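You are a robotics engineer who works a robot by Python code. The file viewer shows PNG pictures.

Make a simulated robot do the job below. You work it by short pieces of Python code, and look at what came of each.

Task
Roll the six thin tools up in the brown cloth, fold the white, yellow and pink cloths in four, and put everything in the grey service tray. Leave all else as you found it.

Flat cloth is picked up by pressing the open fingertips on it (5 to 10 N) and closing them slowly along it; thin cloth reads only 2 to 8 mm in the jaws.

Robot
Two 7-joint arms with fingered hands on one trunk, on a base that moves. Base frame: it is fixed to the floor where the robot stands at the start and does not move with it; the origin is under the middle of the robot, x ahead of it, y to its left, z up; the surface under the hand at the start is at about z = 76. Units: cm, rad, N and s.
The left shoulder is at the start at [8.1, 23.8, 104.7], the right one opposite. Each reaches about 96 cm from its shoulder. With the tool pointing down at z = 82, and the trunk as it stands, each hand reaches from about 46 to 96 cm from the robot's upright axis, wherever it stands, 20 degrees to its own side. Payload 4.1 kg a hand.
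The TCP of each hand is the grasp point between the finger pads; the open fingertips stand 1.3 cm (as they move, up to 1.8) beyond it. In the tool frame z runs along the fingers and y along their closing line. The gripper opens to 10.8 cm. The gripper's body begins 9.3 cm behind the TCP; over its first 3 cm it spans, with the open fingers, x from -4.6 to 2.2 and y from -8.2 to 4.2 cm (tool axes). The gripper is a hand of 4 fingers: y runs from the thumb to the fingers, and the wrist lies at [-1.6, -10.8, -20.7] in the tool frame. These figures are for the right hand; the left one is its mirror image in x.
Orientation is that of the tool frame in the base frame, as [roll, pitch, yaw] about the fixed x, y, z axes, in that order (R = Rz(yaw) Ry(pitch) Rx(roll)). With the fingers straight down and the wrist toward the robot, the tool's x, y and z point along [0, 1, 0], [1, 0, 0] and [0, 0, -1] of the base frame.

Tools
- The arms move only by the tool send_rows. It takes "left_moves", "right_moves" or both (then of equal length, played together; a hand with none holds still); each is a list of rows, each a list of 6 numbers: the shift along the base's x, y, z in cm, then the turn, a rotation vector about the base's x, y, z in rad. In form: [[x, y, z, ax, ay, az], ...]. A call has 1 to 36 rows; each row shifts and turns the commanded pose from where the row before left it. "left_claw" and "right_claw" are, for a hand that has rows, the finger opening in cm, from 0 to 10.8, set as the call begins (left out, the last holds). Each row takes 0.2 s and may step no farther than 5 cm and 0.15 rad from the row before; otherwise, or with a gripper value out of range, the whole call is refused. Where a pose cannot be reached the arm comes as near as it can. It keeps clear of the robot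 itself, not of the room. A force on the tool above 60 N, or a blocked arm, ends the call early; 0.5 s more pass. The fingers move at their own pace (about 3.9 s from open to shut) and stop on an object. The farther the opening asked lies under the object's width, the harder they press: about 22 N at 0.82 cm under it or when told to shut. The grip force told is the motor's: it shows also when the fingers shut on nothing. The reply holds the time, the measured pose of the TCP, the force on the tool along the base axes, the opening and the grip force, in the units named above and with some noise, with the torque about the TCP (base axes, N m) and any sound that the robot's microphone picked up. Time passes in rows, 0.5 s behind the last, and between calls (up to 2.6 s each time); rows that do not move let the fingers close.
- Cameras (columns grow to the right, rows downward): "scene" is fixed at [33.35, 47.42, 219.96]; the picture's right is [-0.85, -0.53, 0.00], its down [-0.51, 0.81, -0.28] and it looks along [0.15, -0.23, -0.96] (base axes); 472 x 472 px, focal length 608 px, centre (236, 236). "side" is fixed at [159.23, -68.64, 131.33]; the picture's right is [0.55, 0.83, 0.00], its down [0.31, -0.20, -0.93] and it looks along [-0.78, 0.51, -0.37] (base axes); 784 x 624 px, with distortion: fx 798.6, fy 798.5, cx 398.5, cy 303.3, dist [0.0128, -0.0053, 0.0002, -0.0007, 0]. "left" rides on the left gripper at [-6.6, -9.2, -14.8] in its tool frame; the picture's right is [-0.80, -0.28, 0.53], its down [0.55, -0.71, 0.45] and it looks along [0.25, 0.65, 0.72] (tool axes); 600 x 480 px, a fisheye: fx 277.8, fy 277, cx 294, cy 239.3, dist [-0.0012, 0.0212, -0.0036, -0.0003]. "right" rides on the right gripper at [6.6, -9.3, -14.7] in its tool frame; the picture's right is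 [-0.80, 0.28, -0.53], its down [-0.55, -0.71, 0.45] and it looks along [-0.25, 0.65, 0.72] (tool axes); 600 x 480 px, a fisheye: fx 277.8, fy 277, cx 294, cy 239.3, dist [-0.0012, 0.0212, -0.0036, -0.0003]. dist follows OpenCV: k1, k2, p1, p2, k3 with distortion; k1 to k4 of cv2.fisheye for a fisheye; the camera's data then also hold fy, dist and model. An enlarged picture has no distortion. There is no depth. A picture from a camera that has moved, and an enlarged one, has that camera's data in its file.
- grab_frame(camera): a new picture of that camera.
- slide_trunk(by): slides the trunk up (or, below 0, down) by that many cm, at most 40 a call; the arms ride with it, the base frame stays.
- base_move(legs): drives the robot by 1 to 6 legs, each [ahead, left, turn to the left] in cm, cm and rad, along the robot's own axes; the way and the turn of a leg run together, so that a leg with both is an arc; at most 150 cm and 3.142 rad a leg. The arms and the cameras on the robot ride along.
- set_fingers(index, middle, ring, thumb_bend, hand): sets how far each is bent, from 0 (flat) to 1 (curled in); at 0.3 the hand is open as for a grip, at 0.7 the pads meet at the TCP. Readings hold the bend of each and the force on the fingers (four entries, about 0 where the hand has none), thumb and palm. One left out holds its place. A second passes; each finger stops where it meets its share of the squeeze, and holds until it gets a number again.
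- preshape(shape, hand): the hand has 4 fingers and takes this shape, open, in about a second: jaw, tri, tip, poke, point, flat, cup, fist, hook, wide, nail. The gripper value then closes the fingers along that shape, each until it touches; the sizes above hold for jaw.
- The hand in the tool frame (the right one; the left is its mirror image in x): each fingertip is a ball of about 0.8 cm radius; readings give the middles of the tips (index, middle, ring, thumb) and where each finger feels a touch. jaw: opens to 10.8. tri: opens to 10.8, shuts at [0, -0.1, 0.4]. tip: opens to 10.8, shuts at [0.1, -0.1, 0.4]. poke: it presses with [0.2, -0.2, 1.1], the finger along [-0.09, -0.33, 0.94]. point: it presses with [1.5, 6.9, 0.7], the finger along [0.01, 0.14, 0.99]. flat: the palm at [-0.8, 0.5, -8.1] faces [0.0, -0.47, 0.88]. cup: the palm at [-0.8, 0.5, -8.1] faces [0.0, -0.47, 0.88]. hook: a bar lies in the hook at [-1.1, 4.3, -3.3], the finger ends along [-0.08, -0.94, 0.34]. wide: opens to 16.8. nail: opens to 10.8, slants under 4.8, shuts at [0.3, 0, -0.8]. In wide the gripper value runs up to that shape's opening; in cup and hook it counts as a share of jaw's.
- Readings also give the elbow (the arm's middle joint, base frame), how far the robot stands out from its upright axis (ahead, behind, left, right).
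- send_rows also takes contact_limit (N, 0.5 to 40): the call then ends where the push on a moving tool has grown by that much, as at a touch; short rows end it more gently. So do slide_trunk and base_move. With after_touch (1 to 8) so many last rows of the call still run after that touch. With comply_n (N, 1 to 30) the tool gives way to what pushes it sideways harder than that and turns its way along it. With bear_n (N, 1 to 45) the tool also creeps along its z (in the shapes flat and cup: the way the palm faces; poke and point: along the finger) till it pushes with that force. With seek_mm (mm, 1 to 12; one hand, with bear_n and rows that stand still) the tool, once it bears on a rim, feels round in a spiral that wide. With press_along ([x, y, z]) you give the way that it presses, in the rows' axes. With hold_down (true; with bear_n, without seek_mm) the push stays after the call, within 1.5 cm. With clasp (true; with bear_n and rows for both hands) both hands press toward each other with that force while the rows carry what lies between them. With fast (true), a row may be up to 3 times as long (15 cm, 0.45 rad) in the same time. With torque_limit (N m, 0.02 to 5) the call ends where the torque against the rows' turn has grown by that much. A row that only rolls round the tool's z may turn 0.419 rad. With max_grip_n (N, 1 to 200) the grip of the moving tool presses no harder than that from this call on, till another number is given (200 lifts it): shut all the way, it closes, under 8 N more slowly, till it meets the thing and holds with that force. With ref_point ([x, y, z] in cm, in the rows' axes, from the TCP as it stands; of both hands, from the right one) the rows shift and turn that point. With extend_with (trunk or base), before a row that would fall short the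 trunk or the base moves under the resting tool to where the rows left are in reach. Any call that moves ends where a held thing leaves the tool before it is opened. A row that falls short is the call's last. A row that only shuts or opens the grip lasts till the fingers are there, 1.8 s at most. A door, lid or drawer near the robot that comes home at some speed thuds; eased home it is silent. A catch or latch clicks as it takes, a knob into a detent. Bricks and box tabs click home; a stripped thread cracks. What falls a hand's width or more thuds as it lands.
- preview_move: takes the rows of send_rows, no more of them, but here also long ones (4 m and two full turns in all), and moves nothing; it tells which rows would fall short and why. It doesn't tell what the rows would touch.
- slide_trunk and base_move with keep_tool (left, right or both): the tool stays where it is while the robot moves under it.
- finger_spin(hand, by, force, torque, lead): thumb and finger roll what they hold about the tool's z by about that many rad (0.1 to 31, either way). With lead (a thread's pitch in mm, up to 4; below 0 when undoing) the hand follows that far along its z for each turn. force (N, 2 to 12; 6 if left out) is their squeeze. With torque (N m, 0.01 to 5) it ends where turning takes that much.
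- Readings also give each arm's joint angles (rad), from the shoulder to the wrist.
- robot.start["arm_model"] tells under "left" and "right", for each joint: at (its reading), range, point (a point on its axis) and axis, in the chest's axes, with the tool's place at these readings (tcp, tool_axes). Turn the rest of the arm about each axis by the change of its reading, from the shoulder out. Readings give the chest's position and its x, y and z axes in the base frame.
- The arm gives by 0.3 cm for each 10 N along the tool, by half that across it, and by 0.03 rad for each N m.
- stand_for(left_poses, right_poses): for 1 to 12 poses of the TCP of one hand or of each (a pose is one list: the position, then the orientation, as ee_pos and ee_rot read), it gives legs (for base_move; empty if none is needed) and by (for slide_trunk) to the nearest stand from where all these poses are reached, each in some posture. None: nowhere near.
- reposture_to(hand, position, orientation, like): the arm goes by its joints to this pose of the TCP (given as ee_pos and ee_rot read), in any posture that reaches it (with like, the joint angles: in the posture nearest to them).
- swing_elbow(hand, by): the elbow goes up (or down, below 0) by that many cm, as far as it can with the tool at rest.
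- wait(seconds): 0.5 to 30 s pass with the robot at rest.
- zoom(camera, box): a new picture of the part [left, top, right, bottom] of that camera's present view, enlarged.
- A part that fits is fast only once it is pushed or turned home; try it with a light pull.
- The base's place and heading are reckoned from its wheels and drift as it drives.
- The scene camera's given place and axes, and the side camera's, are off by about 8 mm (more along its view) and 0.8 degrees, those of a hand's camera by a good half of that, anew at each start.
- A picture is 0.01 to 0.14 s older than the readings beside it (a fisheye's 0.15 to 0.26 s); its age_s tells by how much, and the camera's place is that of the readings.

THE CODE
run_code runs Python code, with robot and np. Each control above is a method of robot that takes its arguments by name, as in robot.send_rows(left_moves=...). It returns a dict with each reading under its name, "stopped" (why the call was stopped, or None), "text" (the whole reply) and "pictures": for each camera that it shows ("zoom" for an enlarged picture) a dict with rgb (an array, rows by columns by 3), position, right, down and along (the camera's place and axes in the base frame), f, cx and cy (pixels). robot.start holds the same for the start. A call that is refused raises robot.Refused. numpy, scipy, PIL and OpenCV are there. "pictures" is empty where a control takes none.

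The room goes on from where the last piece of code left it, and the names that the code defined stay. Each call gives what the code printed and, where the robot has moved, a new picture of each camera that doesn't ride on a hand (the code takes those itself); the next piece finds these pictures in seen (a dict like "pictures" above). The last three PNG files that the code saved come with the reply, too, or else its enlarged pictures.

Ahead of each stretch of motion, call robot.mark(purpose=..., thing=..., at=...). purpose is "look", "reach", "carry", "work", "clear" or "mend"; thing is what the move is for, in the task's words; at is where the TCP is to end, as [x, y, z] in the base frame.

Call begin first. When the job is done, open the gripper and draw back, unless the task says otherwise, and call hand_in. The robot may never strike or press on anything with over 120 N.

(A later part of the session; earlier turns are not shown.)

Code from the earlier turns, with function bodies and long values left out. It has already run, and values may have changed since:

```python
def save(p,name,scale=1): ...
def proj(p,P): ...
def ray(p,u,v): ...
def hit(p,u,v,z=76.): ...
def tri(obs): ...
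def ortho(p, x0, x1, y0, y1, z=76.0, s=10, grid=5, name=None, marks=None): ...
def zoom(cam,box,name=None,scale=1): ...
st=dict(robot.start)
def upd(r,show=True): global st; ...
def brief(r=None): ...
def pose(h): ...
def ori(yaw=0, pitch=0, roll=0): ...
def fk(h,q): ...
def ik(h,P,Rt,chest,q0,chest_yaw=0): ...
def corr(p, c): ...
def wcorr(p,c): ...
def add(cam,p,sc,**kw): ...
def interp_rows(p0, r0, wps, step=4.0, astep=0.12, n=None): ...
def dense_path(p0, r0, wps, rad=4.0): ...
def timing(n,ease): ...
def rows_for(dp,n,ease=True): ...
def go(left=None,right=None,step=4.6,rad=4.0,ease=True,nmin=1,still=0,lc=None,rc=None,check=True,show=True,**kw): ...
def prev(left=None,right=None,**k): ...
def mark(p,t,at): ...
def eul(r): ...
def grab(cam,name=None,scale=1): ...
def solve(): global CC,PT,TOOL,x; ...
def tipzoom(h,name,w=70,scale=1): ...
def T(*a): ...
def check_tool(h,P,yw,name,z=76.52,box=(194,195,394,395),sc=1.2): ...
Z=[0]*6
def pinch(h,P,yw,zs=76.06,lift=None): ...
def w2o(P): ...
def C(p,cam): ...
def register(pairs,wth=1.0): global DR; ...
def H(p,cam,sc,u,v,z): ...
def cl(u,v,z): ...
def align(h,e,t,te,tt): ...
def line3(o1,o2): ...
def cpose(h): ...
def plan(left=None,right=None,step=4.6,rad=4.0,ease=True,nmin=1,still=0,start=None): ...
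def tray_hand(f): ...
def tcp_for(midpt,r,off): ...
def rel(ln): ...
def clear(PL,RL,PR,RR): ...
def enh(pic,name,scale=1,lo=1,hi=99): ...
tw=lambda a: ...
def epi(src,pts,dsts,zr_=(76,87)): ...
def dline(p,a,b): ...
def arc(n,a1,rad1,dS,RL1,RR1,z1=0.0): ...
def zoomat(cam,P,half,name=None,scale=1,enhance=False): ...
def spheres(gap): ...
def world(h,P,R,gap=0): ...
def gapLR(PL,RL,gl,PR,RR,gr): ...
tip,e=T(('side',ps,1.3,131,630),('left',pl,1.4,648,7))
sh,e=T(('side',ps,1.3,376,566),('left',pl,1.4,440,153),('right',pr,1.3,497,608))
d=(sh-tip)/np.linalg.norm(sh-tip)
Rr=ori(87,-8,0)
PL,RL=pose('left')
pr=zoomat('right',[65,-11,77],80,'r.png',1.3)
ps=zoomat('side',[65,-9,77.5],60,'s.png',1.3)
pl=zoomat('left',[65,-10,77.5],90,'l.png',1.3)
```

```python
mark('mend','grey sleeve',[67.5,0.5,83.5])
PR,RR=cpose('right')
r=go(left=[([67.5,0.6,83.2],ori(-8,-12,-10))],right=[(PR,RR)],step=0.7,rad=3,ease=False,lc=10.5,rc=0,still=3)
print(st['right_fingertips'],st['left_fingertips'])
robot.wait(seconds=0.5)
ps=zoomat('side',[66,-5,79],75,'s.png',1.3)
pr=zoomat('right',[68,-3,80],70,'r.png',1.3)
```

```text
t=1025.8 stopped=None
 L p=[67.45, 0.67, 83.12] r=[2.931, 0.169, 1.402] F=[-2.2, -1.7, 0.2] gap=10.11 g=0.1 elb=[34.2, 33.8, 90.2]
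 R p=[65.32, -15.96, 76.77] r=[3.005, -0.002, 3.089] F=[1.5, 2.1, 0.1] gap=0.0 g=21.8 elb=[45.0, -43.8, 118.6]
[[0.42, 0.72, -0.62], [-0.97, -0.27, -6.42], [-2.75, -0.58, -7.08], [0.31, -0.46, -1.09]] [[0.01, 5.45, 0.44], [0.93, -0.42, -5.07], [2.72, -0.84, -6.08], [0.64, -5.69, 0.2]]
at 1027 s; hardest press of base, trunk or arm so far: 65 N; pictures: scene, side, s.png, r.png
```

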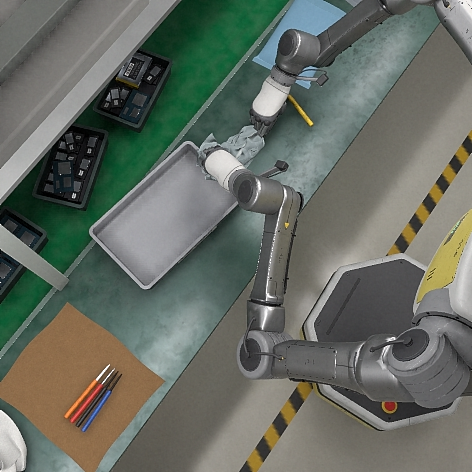

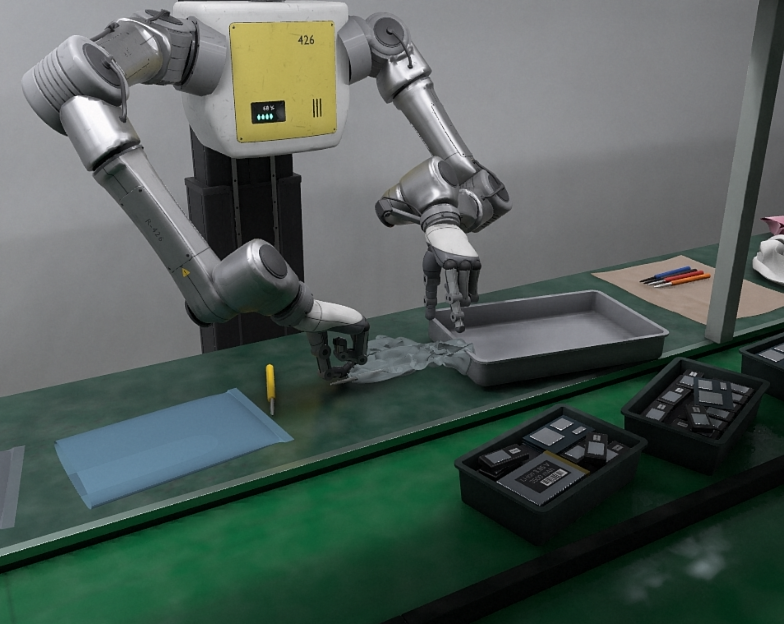

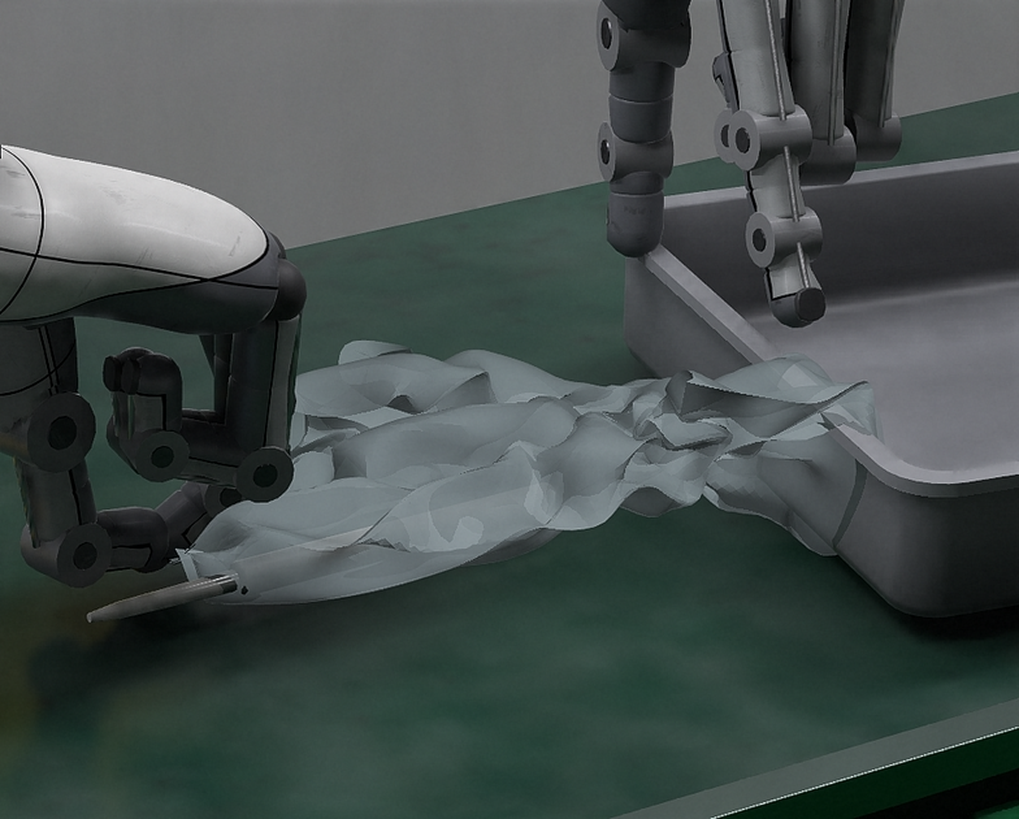

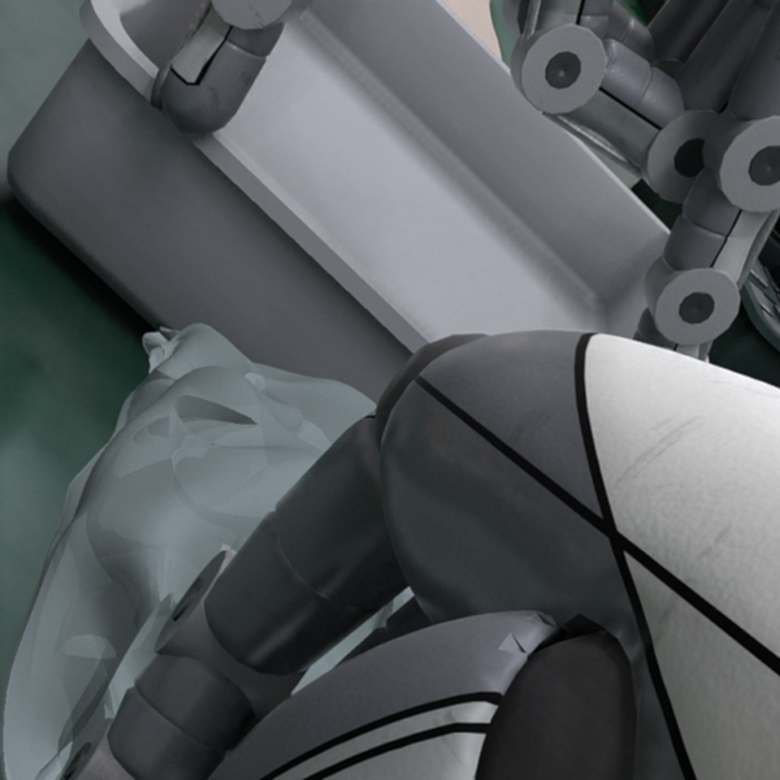

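```python
r=upd(robot.preshape(shape='flat',hand='left')); print(st['left_fingertips'],st['left_bend'])
robot.wait(seconds=0.5)
ps=zoomat('side',[67,-11,77.5],50,'s.png',1.3,True)
pl=zoomat('left',[67,-10,77.5],60,'l.png',1.4,True)
pc=grab('scene'); o=ortho(C(pc,'scene'),50,90,-25,45,80.6,12,5,'o.png')
```

```text
t=1030.5 stopped=None
 L p=[67.52, 0.69, 83.13] r=[2.927, 0.167, 1.395] F=[-0.7, 0.7, -0.7] gap=0.0 g=0.1 elb=[34.2, 33.9, 90.2]
 R p=[65.33, -16.0, 76.73] r=[3.005, -0.002, 3.089] F=[1.3, -0.6, -0.9] gap=0.0 g=22.1 elb=[45.0, -43.9, 118.6]
[[-1.13, 10.28, -2.52], [1.24, 10.81, -1.41], [3.5, 10.09, -2.15], [-1.34, 4.9, -2.55]] [0.0, 0.04, 0.03, 0.3]
at 1033 s; hardest press of base, trunk or arm so far: 65 N; pictures: scene, side, s.png, l.png, o.png
```

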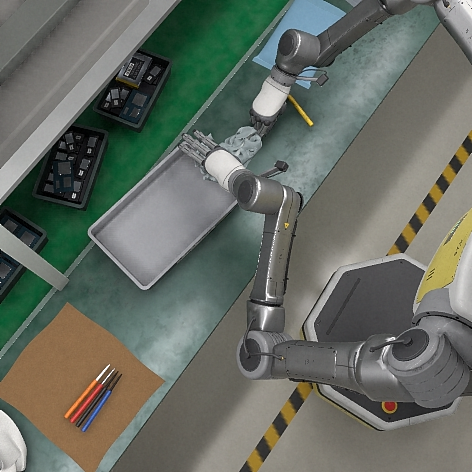

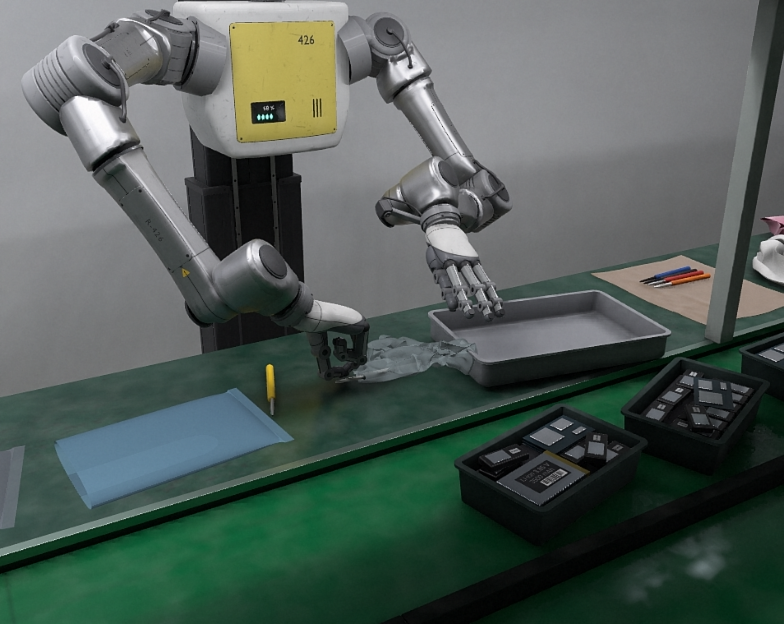

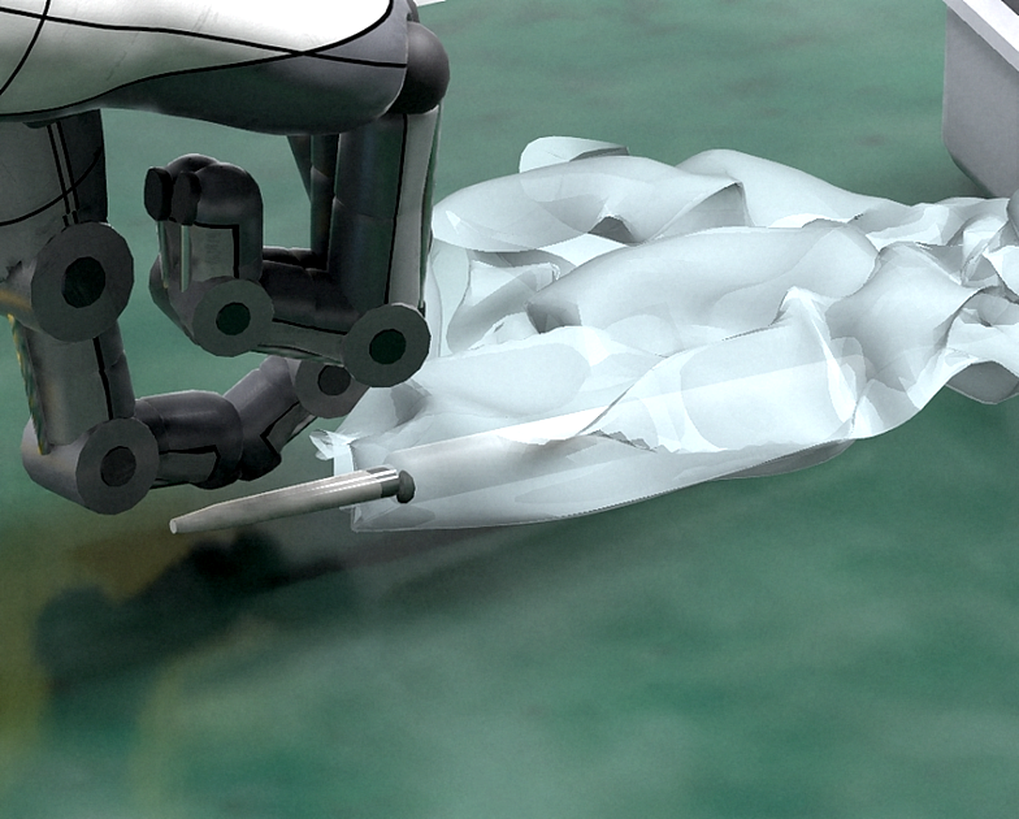

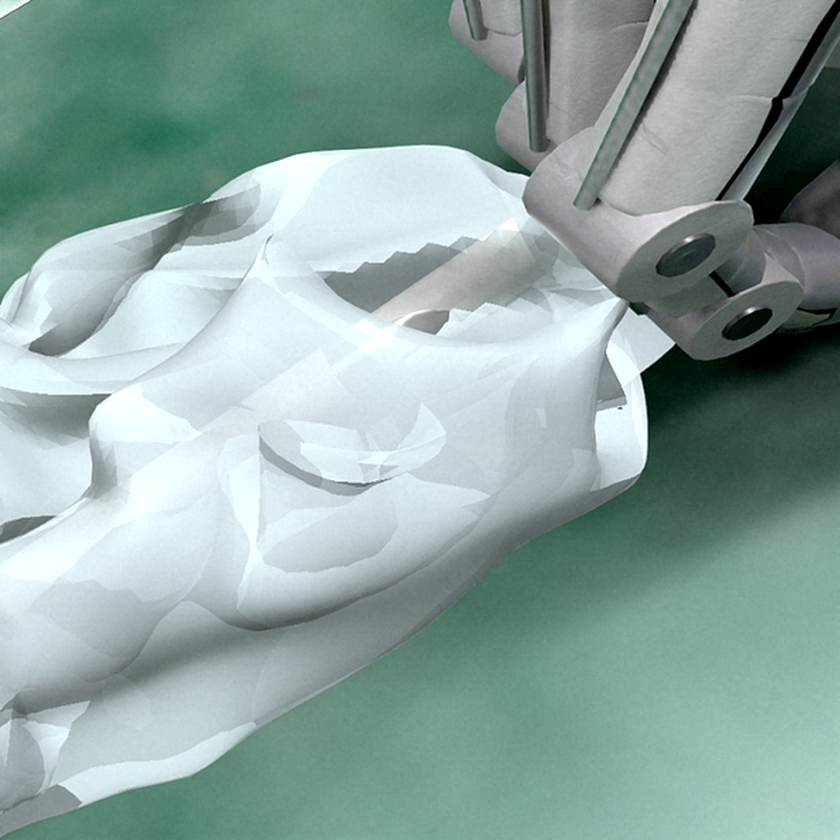

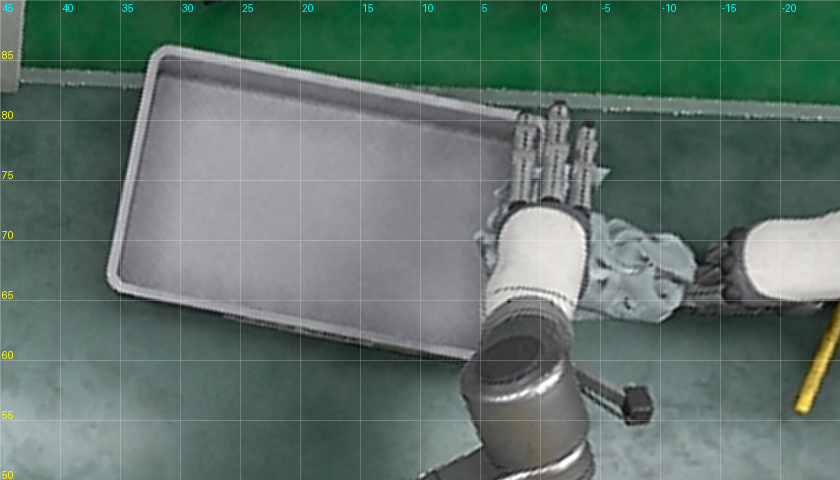

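```python
a,d=line3(('side',ps,1.3,(175,527),(800,368)),('left',pl,1.4,(520,250),(110,497))); d=d*np.sign(d[1]); print(a,d)
cam=C(ps,'side')
# tip: point of the line nearest to the side ray
def onl(a,d,c,sc,u,v):
    ts=np.linspace(-15,15,3001); pts=a+ts[:,None]*d
    e=[np.linalg.norm(np.array(proj(c,p))*sc-[u,v]) for p in pts]; return pts[int(np.argmin(e))]
tip=onl(a,d,cam,1.3,174,527); sh=onl(a,d,cam,1.3,400,482); rear=onl(a,d,cam,1.3,868,358); print(tip,sh,rear,np.linalg.norm(rear-tip))
for z in (76.8,77.4):
    print(z,[np.round(H(pl,'left',1.4,u,v,z),1) for u,v in [(525,178),(450,147),(330,152),(250,175),(130,220),(10,290)]])
pw=zoomat('left',[68,-4,78],90,'l.png',1.4,True)
ps2=zoomat('side',[69,-3,78],40,'s.png',1.3,True)
```

```text
plane angle 86.0
[ 67.72320811 -15.03539943  77.45252496] [ 0.02320472  0.99967909 -0.01016186]
[ 67.64593639 -18.36433079  77.48636396] [ 67.75058968 -13.85577811  77.44053397] [67.98402918 -3.79900649 77.33830566] 14.57
76.8 [array([ 69.3, -15.3,  76.8]), array([ 70.7, -15.1,  76.8]), array([ 72.1, -13.8,  76.8]), array([ 72.6, -12.5,  76.8]), array([ 73.3, -10.3,  76.8]), array([73.4, -7.6, 76.8])]
77.4 [array([ 68.9, -14.9,  77.4]), array([ 70.2, -14.7,  77.4]), array([ 71.5, -13.4,  77.4]), array([ 72.1, -12.2,  77.4]), array([ 72.7, -10. ,  77.4]), array([72.8, -7.5, 77.4])]
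at 1037 s; hardest press of base, trunk or arm so far: 65 N; pictures: l.png, s.png
```

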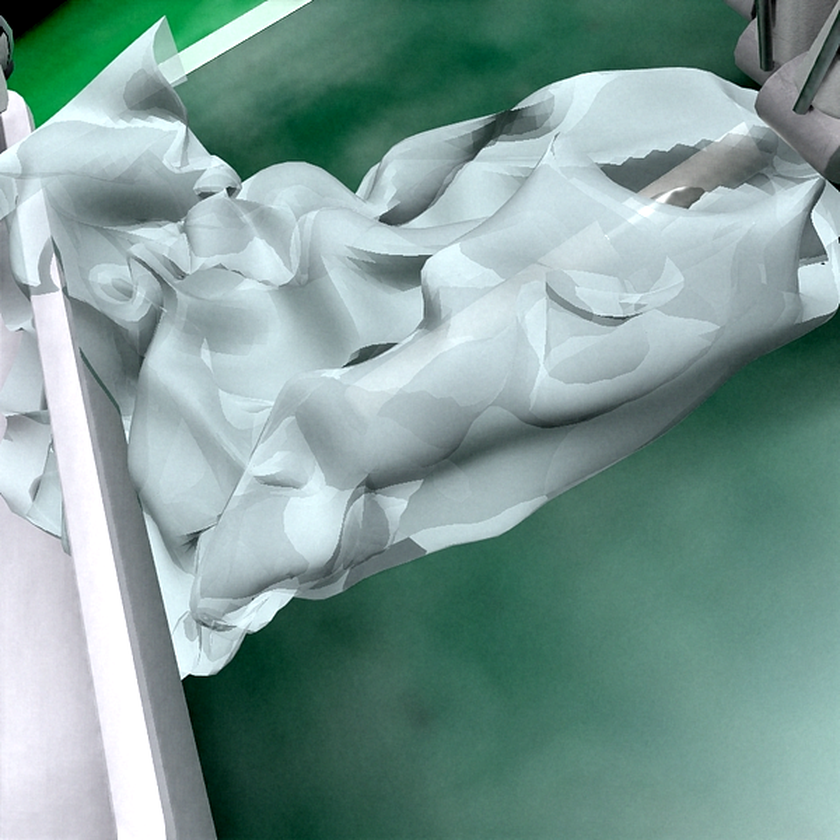

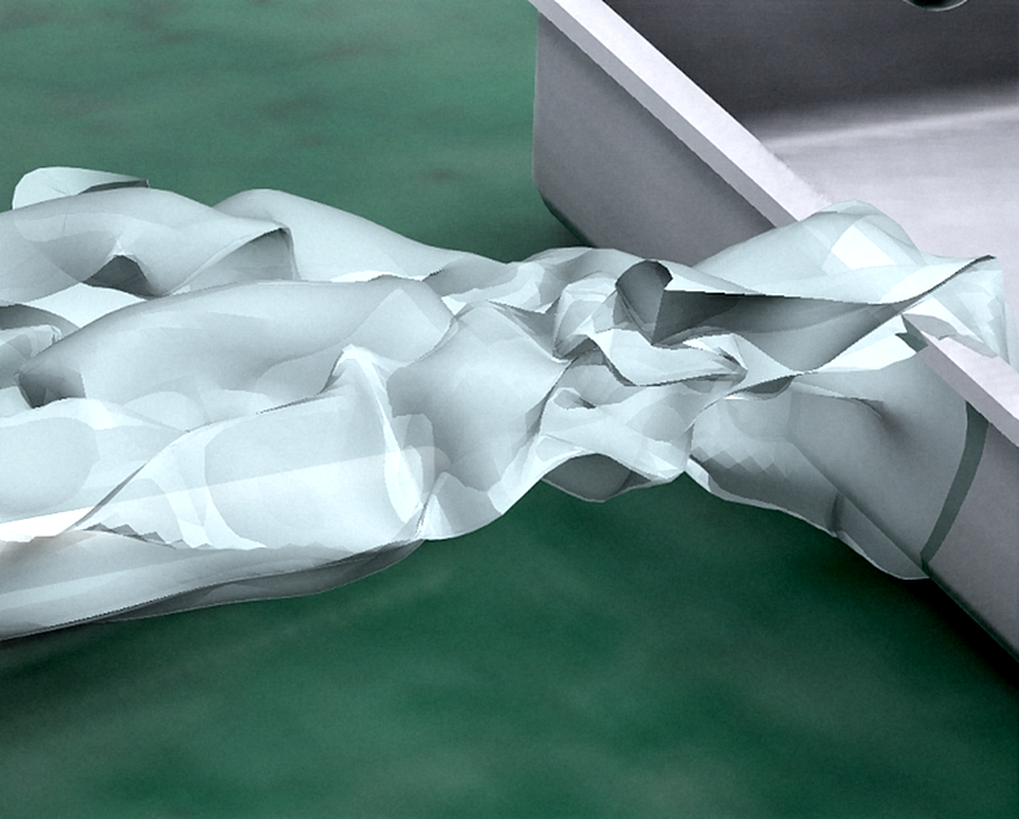

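```python
mark('mend','silver tool in the grey sleeve',[67.3,-19.5,81])
r=go(right=[([65.2,-16.6,78.6],Rr),([65.3,-19.0,81.5],ori(70,-4,0))],rc=2.2,step=1.5,still=1)
r=upd(robot.preshape(shape='wide',hand='left')); print(st['left_fingertips'],st['left_bend'])
robot.wait(seconds=0.5)
ps=zoomat('side',[67,-11,77.5],50,'s.png',1.3,True)
pl=zoomat('left',[67,-12,77.5],70,'l.png',1.4,True)
pr=zoomat('right',[67,-13,77.5],70,'r.png',1.3,True)
```

```text
t=1038.9 stopped=None
 L p=[67.5, 0.68, 83.13] r=[2.927, 0.167, 1.395] F=[0.2, 0.5, 0.9] gap=0.0 g=0.1 elb=[34.2, 33.9, 90.2]
 R p=[65.27, -19.06, 81.53] r=[3.074, 0.005, 2.792] F=[0.5, -0.3, -1.1] gap=2.11 g=0.0 elb=[42.3, -47.4, 123.8]
t=1039.8 stopped=None
 L p=[67.51, 0.69, 83.12] r=[2.927, 0.167, 1.395] F=[0.2, 0.4, 0.8] gap=15.79 g=0.0 elb=[34.2, 33.9, 90.2]
 R p=[65.27, -19.04, 81.49] r=[3.074, 0.005, 2.794] F=[0.5, -0.3, -1.2] gap=2.11 g=0.0 elb=[42.3, -47.4, 123.8]
[[-0.93, 9.27, -2.03], [1.05, 9.49, -1.9], [2.83, 9.28, -2.3], [1.02, -8.23, -1.16]] [0.11, 0.12, 0.1, 0.0]
at 1040 s; hardest press of base, trunk or arm so far: 65 N; pictures: scene, side, s.png, l.png, r.png
```

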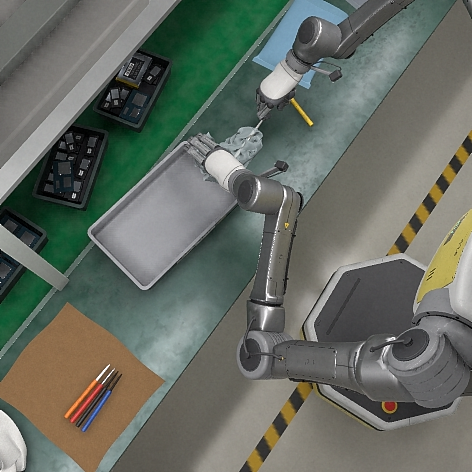

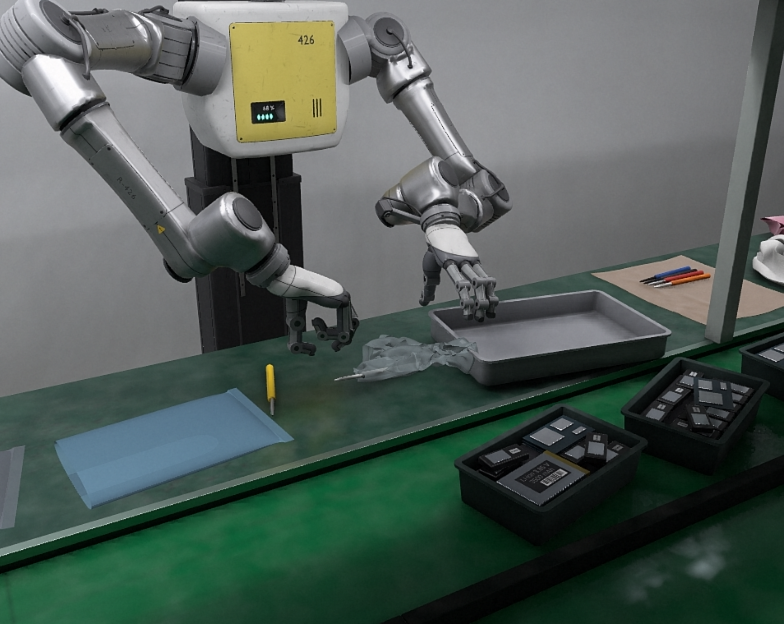

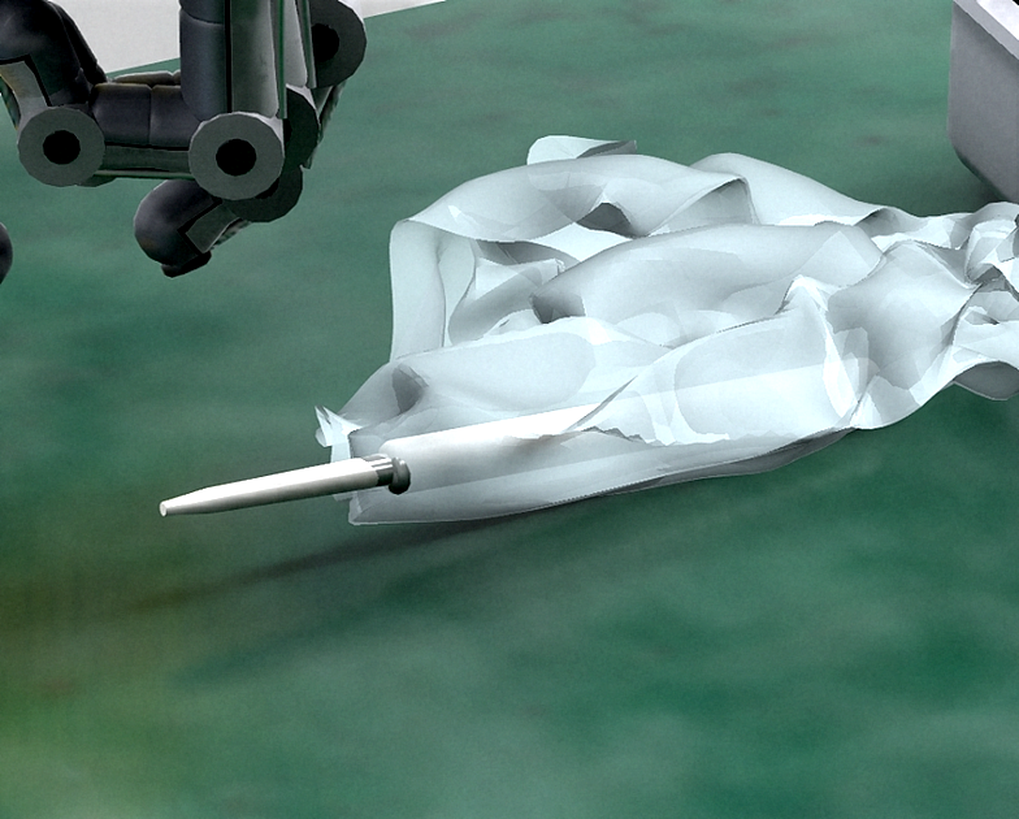

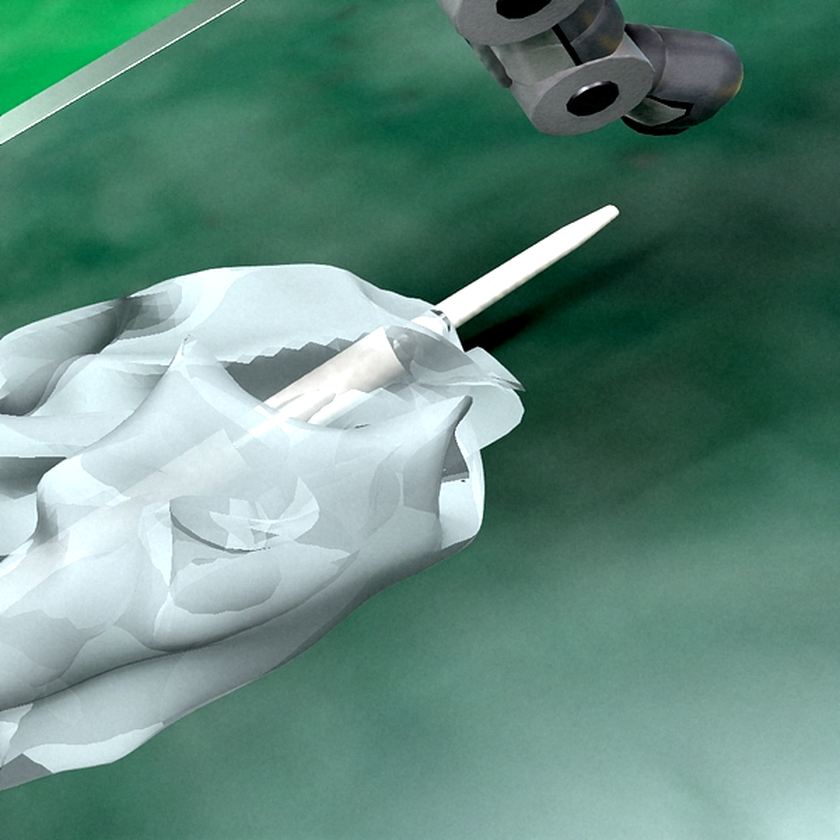

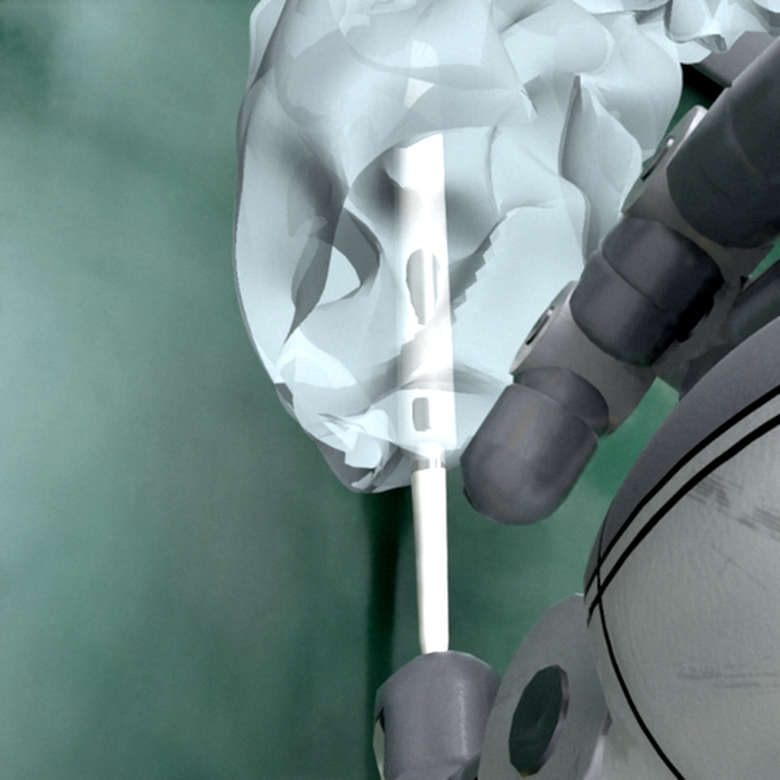

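```python
tip,e=T(('side',ps,1.3,165,510),('left',pl,1.4,615,209)); print('tip',tip,e)
sh,e=T(('side',ps,1.3,395,467),('left',pl,1.4,436,326),('right',pr,1.3,428,452)); print('sh',sh,e)
d=(sh-tip)/np.linalg.norm(sh-tip); print(d)
RL=ori(-88,14,8)
idx=np.array([-0.9,7.3,-0.4]); th=np.array([0.8,-6.8,-0.3])
PLt=np.array([69.7,-13.4,77.3])-RL.apply(idx); print(PLt,'thumb',PLt+RL.apply(th),'ring',PLt+RL.apply([2.8,7.3,-0.7]),'cam',PLt+RL.apply([-6.6,-9.2,-14.8]))
RR=ori(0,0,12)
G=tip+0.9*d; PRt=G-RR.apply([0.3,0,-0.62]); print(PRt)
for dy in (0,1.5,2.5): print(gapLR(PLt,RL,12.5,PRt+[0,dy,0],RR,0.5))
print(prev(left=[(PLt+[0,1,7],ori(-45,4,0)),(PLt+[0,0,4],RL),(PLt,RL)],right=[(PRt+[0,-2,5],ori(30,0,6)),(PRt+[0,-1.5,3],RR),(PRt,RR)]))
```

```text
tip [ 67.39 -18.5   77.79] [0.1 0.1]
sh [ 67.51 -14.19  77.58] [0.38 0.38 0.03]
[ 0.02779849  0.99842911 -0.04864736]
[70.39684821 -6.22262439 78.80322385] thumb [70.92003457  0.2988127  80.84457985] ring [ 73.32688921 -13.46991161  78.0879004 ] cam [61.61099959 -0.92268071 94.35827001]
[ 67.41501864 -17.76595284  77.07739236]
(0.9, 1, 1)
(-0.6, 1, 1)
(-1.4, 1, 1)
every row is in reach
left fingertips at the last pose, as now bent (base frame): [[69.6, -15.5, 78.4], [71.5, -15.5, 78.5], [73.2, -15.7, 79.3], [70.9, 2.2, 82.7]]
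right fingertips at the last pose, as now bent (base frame): [[69.3, -17.7, 77.9], [67.0, -19.8, 81.9], [66.7, -21.6, 82.4], [65.5, -17.9, 78.0]]
None
at 1040 s; hardest press of base, trunk or arm so far: 65 N; pictures: scene, side
```

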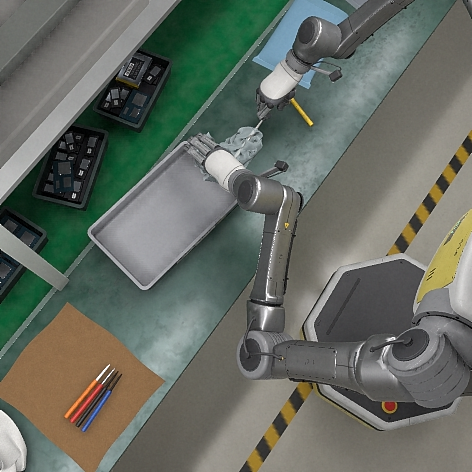

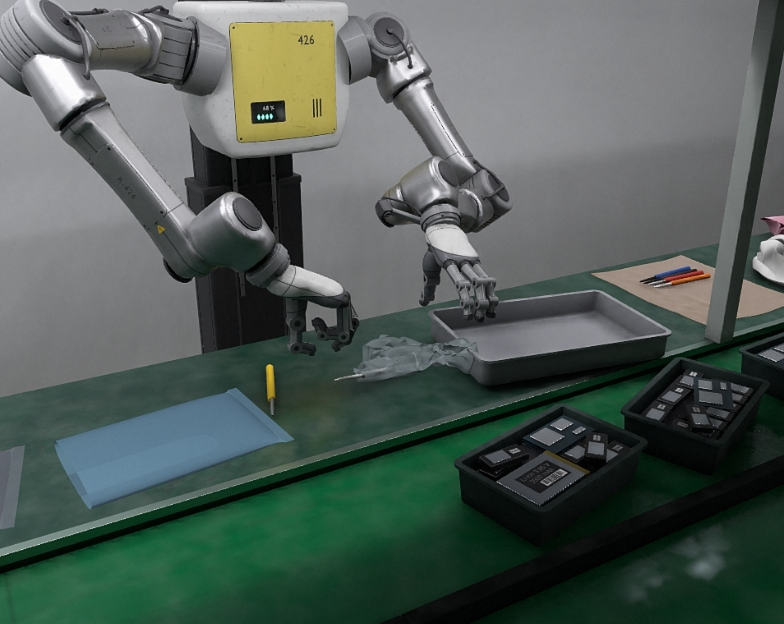

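```python
mark('mend','grey sleeve (film at the silver tool)',list(PLt))
r=go(left=[(np.array([69,-1.5,87.0]),ori(-45,2,0)),(PLt+[0,0,4.5],RL)],right=[(PRt+[-0.5,-3,5],ori(35,0,6)),(PRt+[0,-2.0,3.5],RR)],lc=12.5,rc=1.8,rad=6,still=2)
print(st['left_fingertips'])
P,R=pose('left'); print(np.round(P+R.apply(np.array(st['left_fingertips'])),2))
robot.wait(seconds=0.5)
ps=zoomat('side',[68,-10,80],70,'s.png',1.3)
pl=grab('left','l.png',1.5)
pr=grab('right','r.png',1.5)
```

```text
t=1043.2 stopped=None
 L p=[70.41, -6.2, 83.34] r=[-2.899, -0.131, 0.008] F=[0.8, 1.1, 0.9] gap=12.42 g=0.0 elb=[47.7, 26.7, 106.7]
 R p=[67.47, -19.74, 80.63] r=[-3.14, -0.21, 1.569] F=[1.3, -1.3, -0.1] gap=1.8 g=0.0 elb=[39.9, -50.1, 117.7]
[[-0.86, 7.02, -0.06], [0.94, 7.15, -0.13], [2.67, 7.08, -0.57], [0.8, -6.88, -0.3]]
[[ 69.82 -13.03  81.61]
 [ 71.61 -13.16  81.89]
 [ 73.26 -13.19  82.55]
 [ 70.9    0.41  85.37]]
at 1044 s; hardest press of base, trunk or arm so far: 65 N; pictures: scene, side, s.png, l.png, r.png
```

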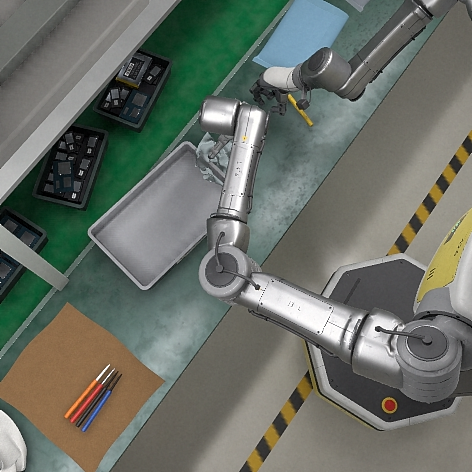

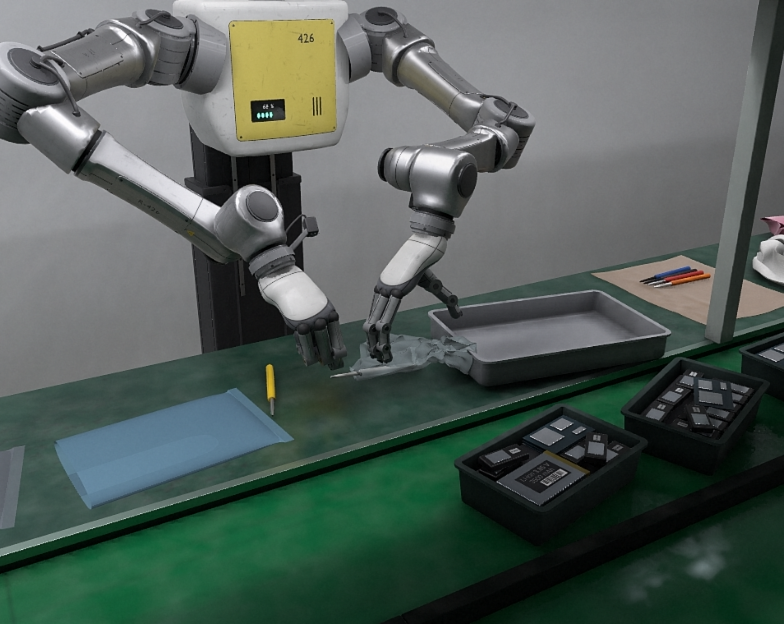

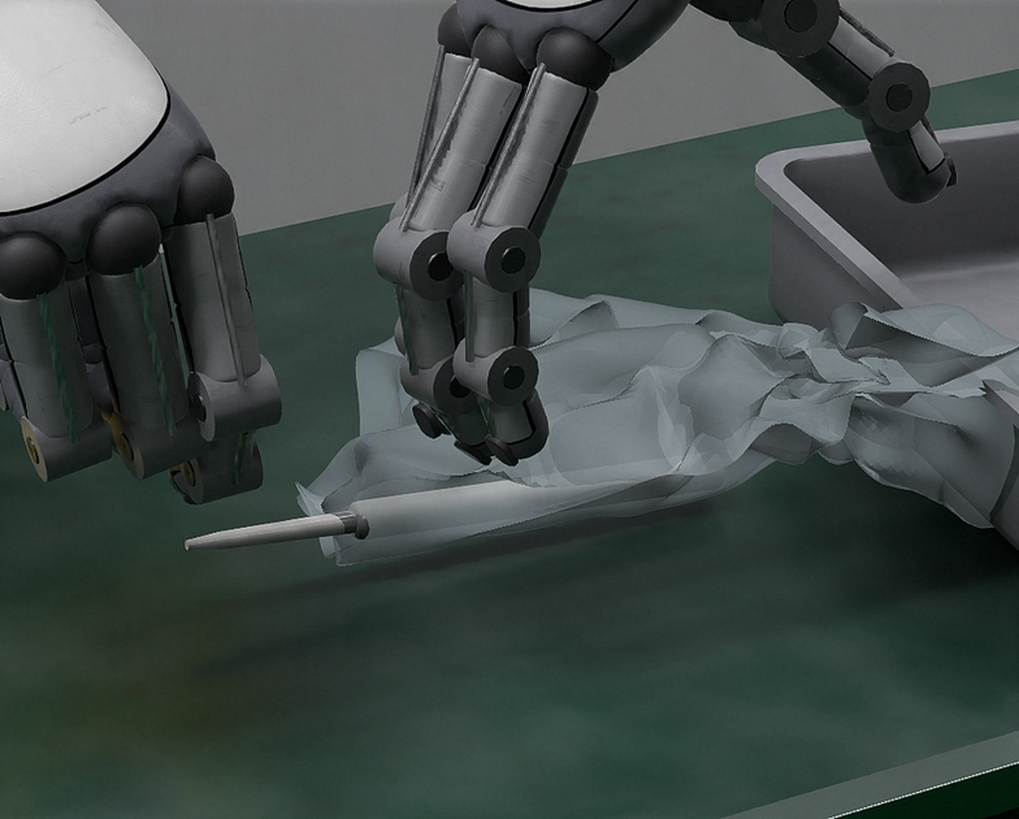

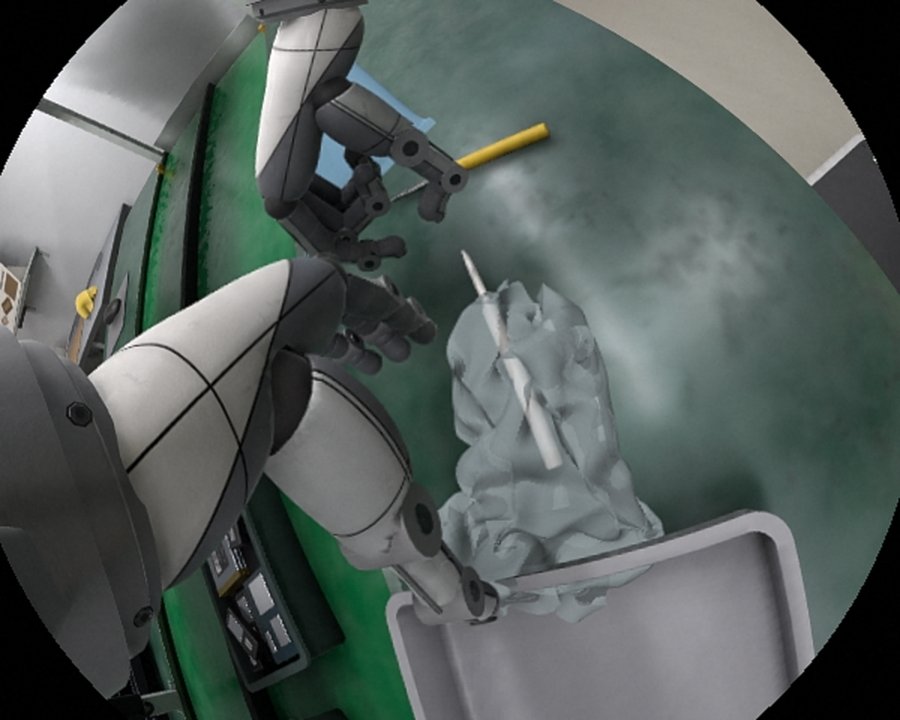

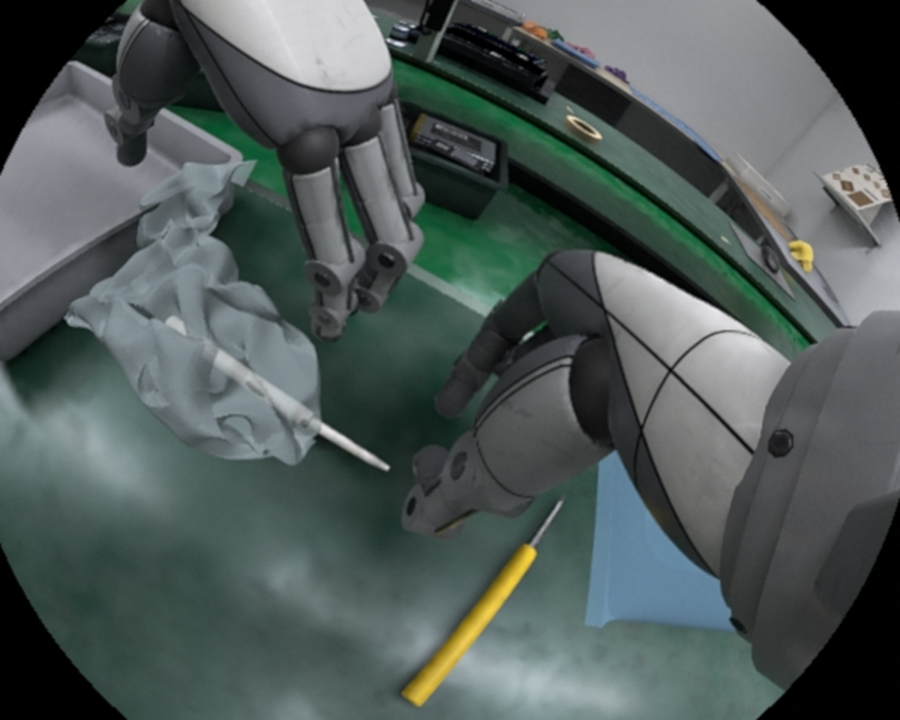

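```python
pl=zoomat('left',[67.5,-10,77.6],70,'l.png',1.5,True)
pr=zoomat('right',[67.5,-12,77.6],80,'r.png',1.5,True)
o=ortho(C(pl,'left'),60,76,-21,3,77.5,40,1,'o.png')
```

```text
at 1044 s; hardest press of base, trunk or arm so far: 65 N; pictures: l.png, r.png, o.png
```

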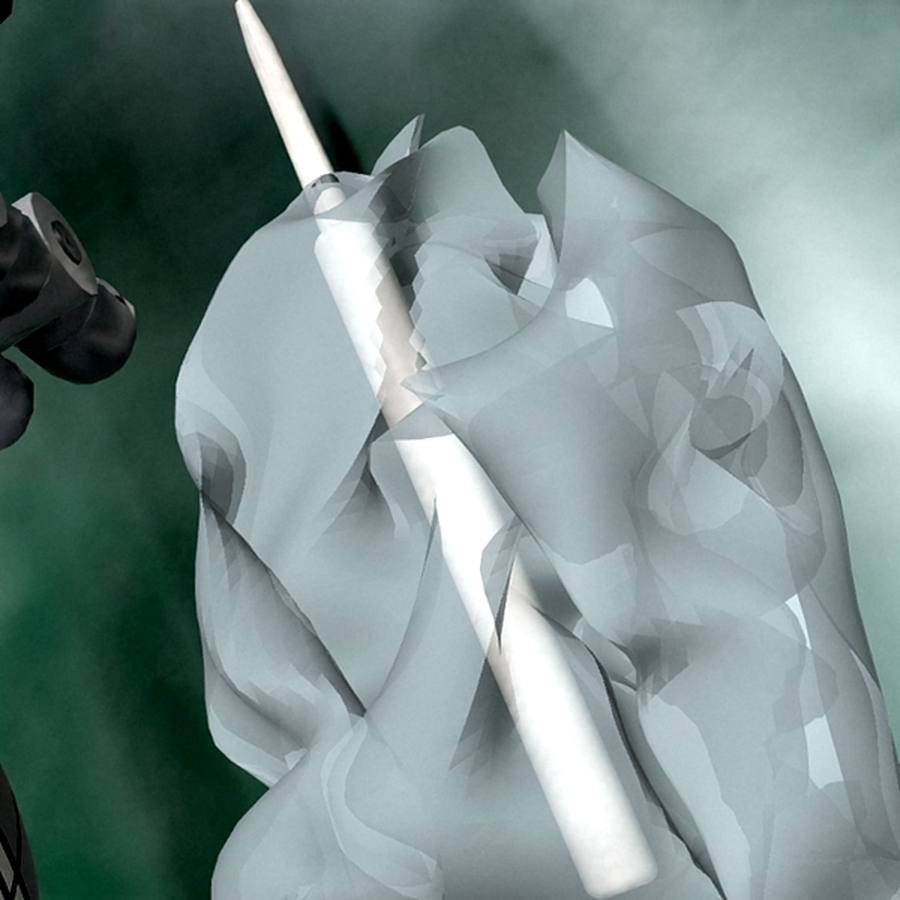

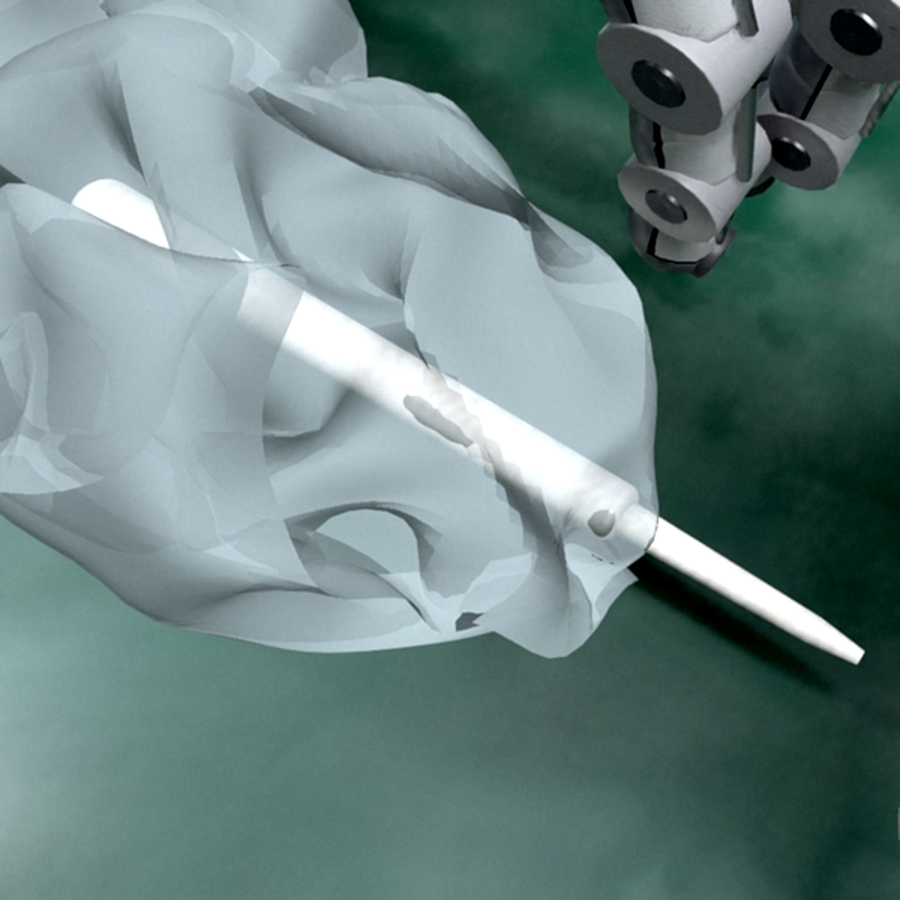

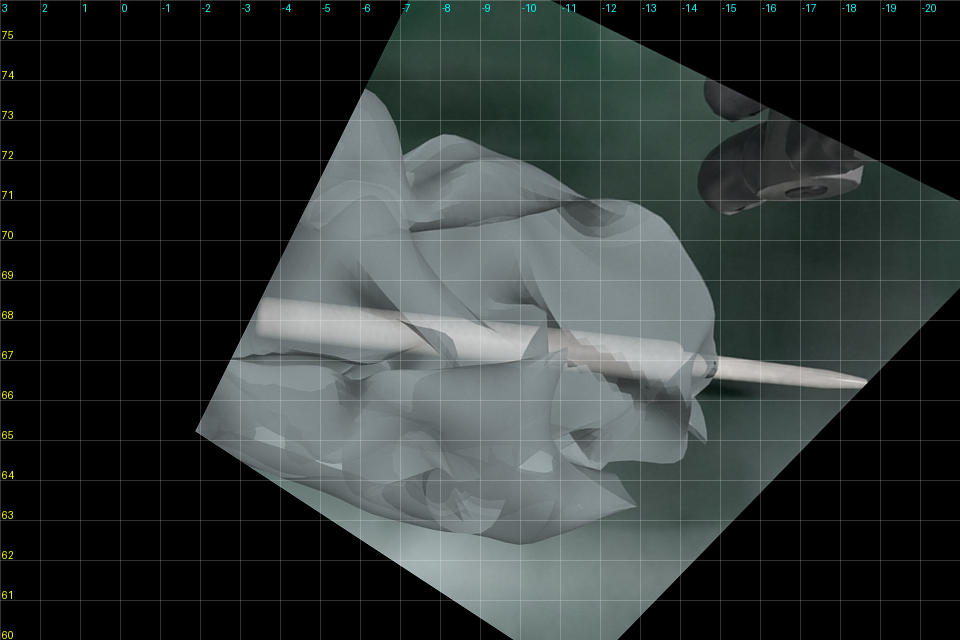

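```python
PLt=np.array([69.65,-6.2,78.9])
r=go(left=[(PLt+[0,0,2.0],RL),(PLt+[0,0,0.2],RL)],step=1.2)
r=upd(robot.send_rows(left_moves=[Z]*6,bear_n=16,press_along=[0,0,-1],hold_down=True))
P,R=pose('left'); print(np.round(P+R.apply(np.array(st['left_fingertips'])),2),st['left_finger forces'])
robot.wait(seconds=0.5)
ps=zoomat('side',[68,-10,78],60,'s.png',1.3)
pl=zoomat('left',[67.5,-10,77.6],95,'l.png',1.5)
pr=zoomat('right',[67.5,-13,77.6],80,'r.png',1.5)
```

```text
t=1045.7 stopped=None
 L p=[69.63, -6.29, 79.32] r=[-2.888, -0.139, -0.003] F=[1.2, 0.0, 6.5] gap=12.42 g=0.1 elb=[46.8, 26.3, 104.6]
 R p=[67.44, -19.75, 80.64] r=[-3.14, -0.21, 1.57] F=[1.5, -1.3, -0.4] gap=1.8 g=0.1 elb=[39.9, -50.1, 117.7]
t=1047.4 stopped=None
 L p=[69.67, -6.36, 78.94] r=[-2.868, -0.141, -0.006] F=[2.2, -1.9, 15.4] gap=12.78 g=0.0 elb=[46.8, 25.8, 104.6]
 R p=[67.42, -19.77, 80.66] r=[-3.142, -0.21, 1.571] F=[1.6, -1.3, -0.3] gap=1.8 g=0.1 elb=[39.9, -50.1, 117.6]
[[ 69.02 -13.19  77.03]
 [ 70.81 -13.29  77.28]
 [ 72.46 -13.35  77.96]
 [ 70.33   0.42  81.37]] [0.0, 0.1, 0.1, 0.1, 12.3, 0.0]
at 1049 s; hardest press of base, trunk or arm so far: 65 N; pictures: scene, side, s.png, l.png, r.png
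```

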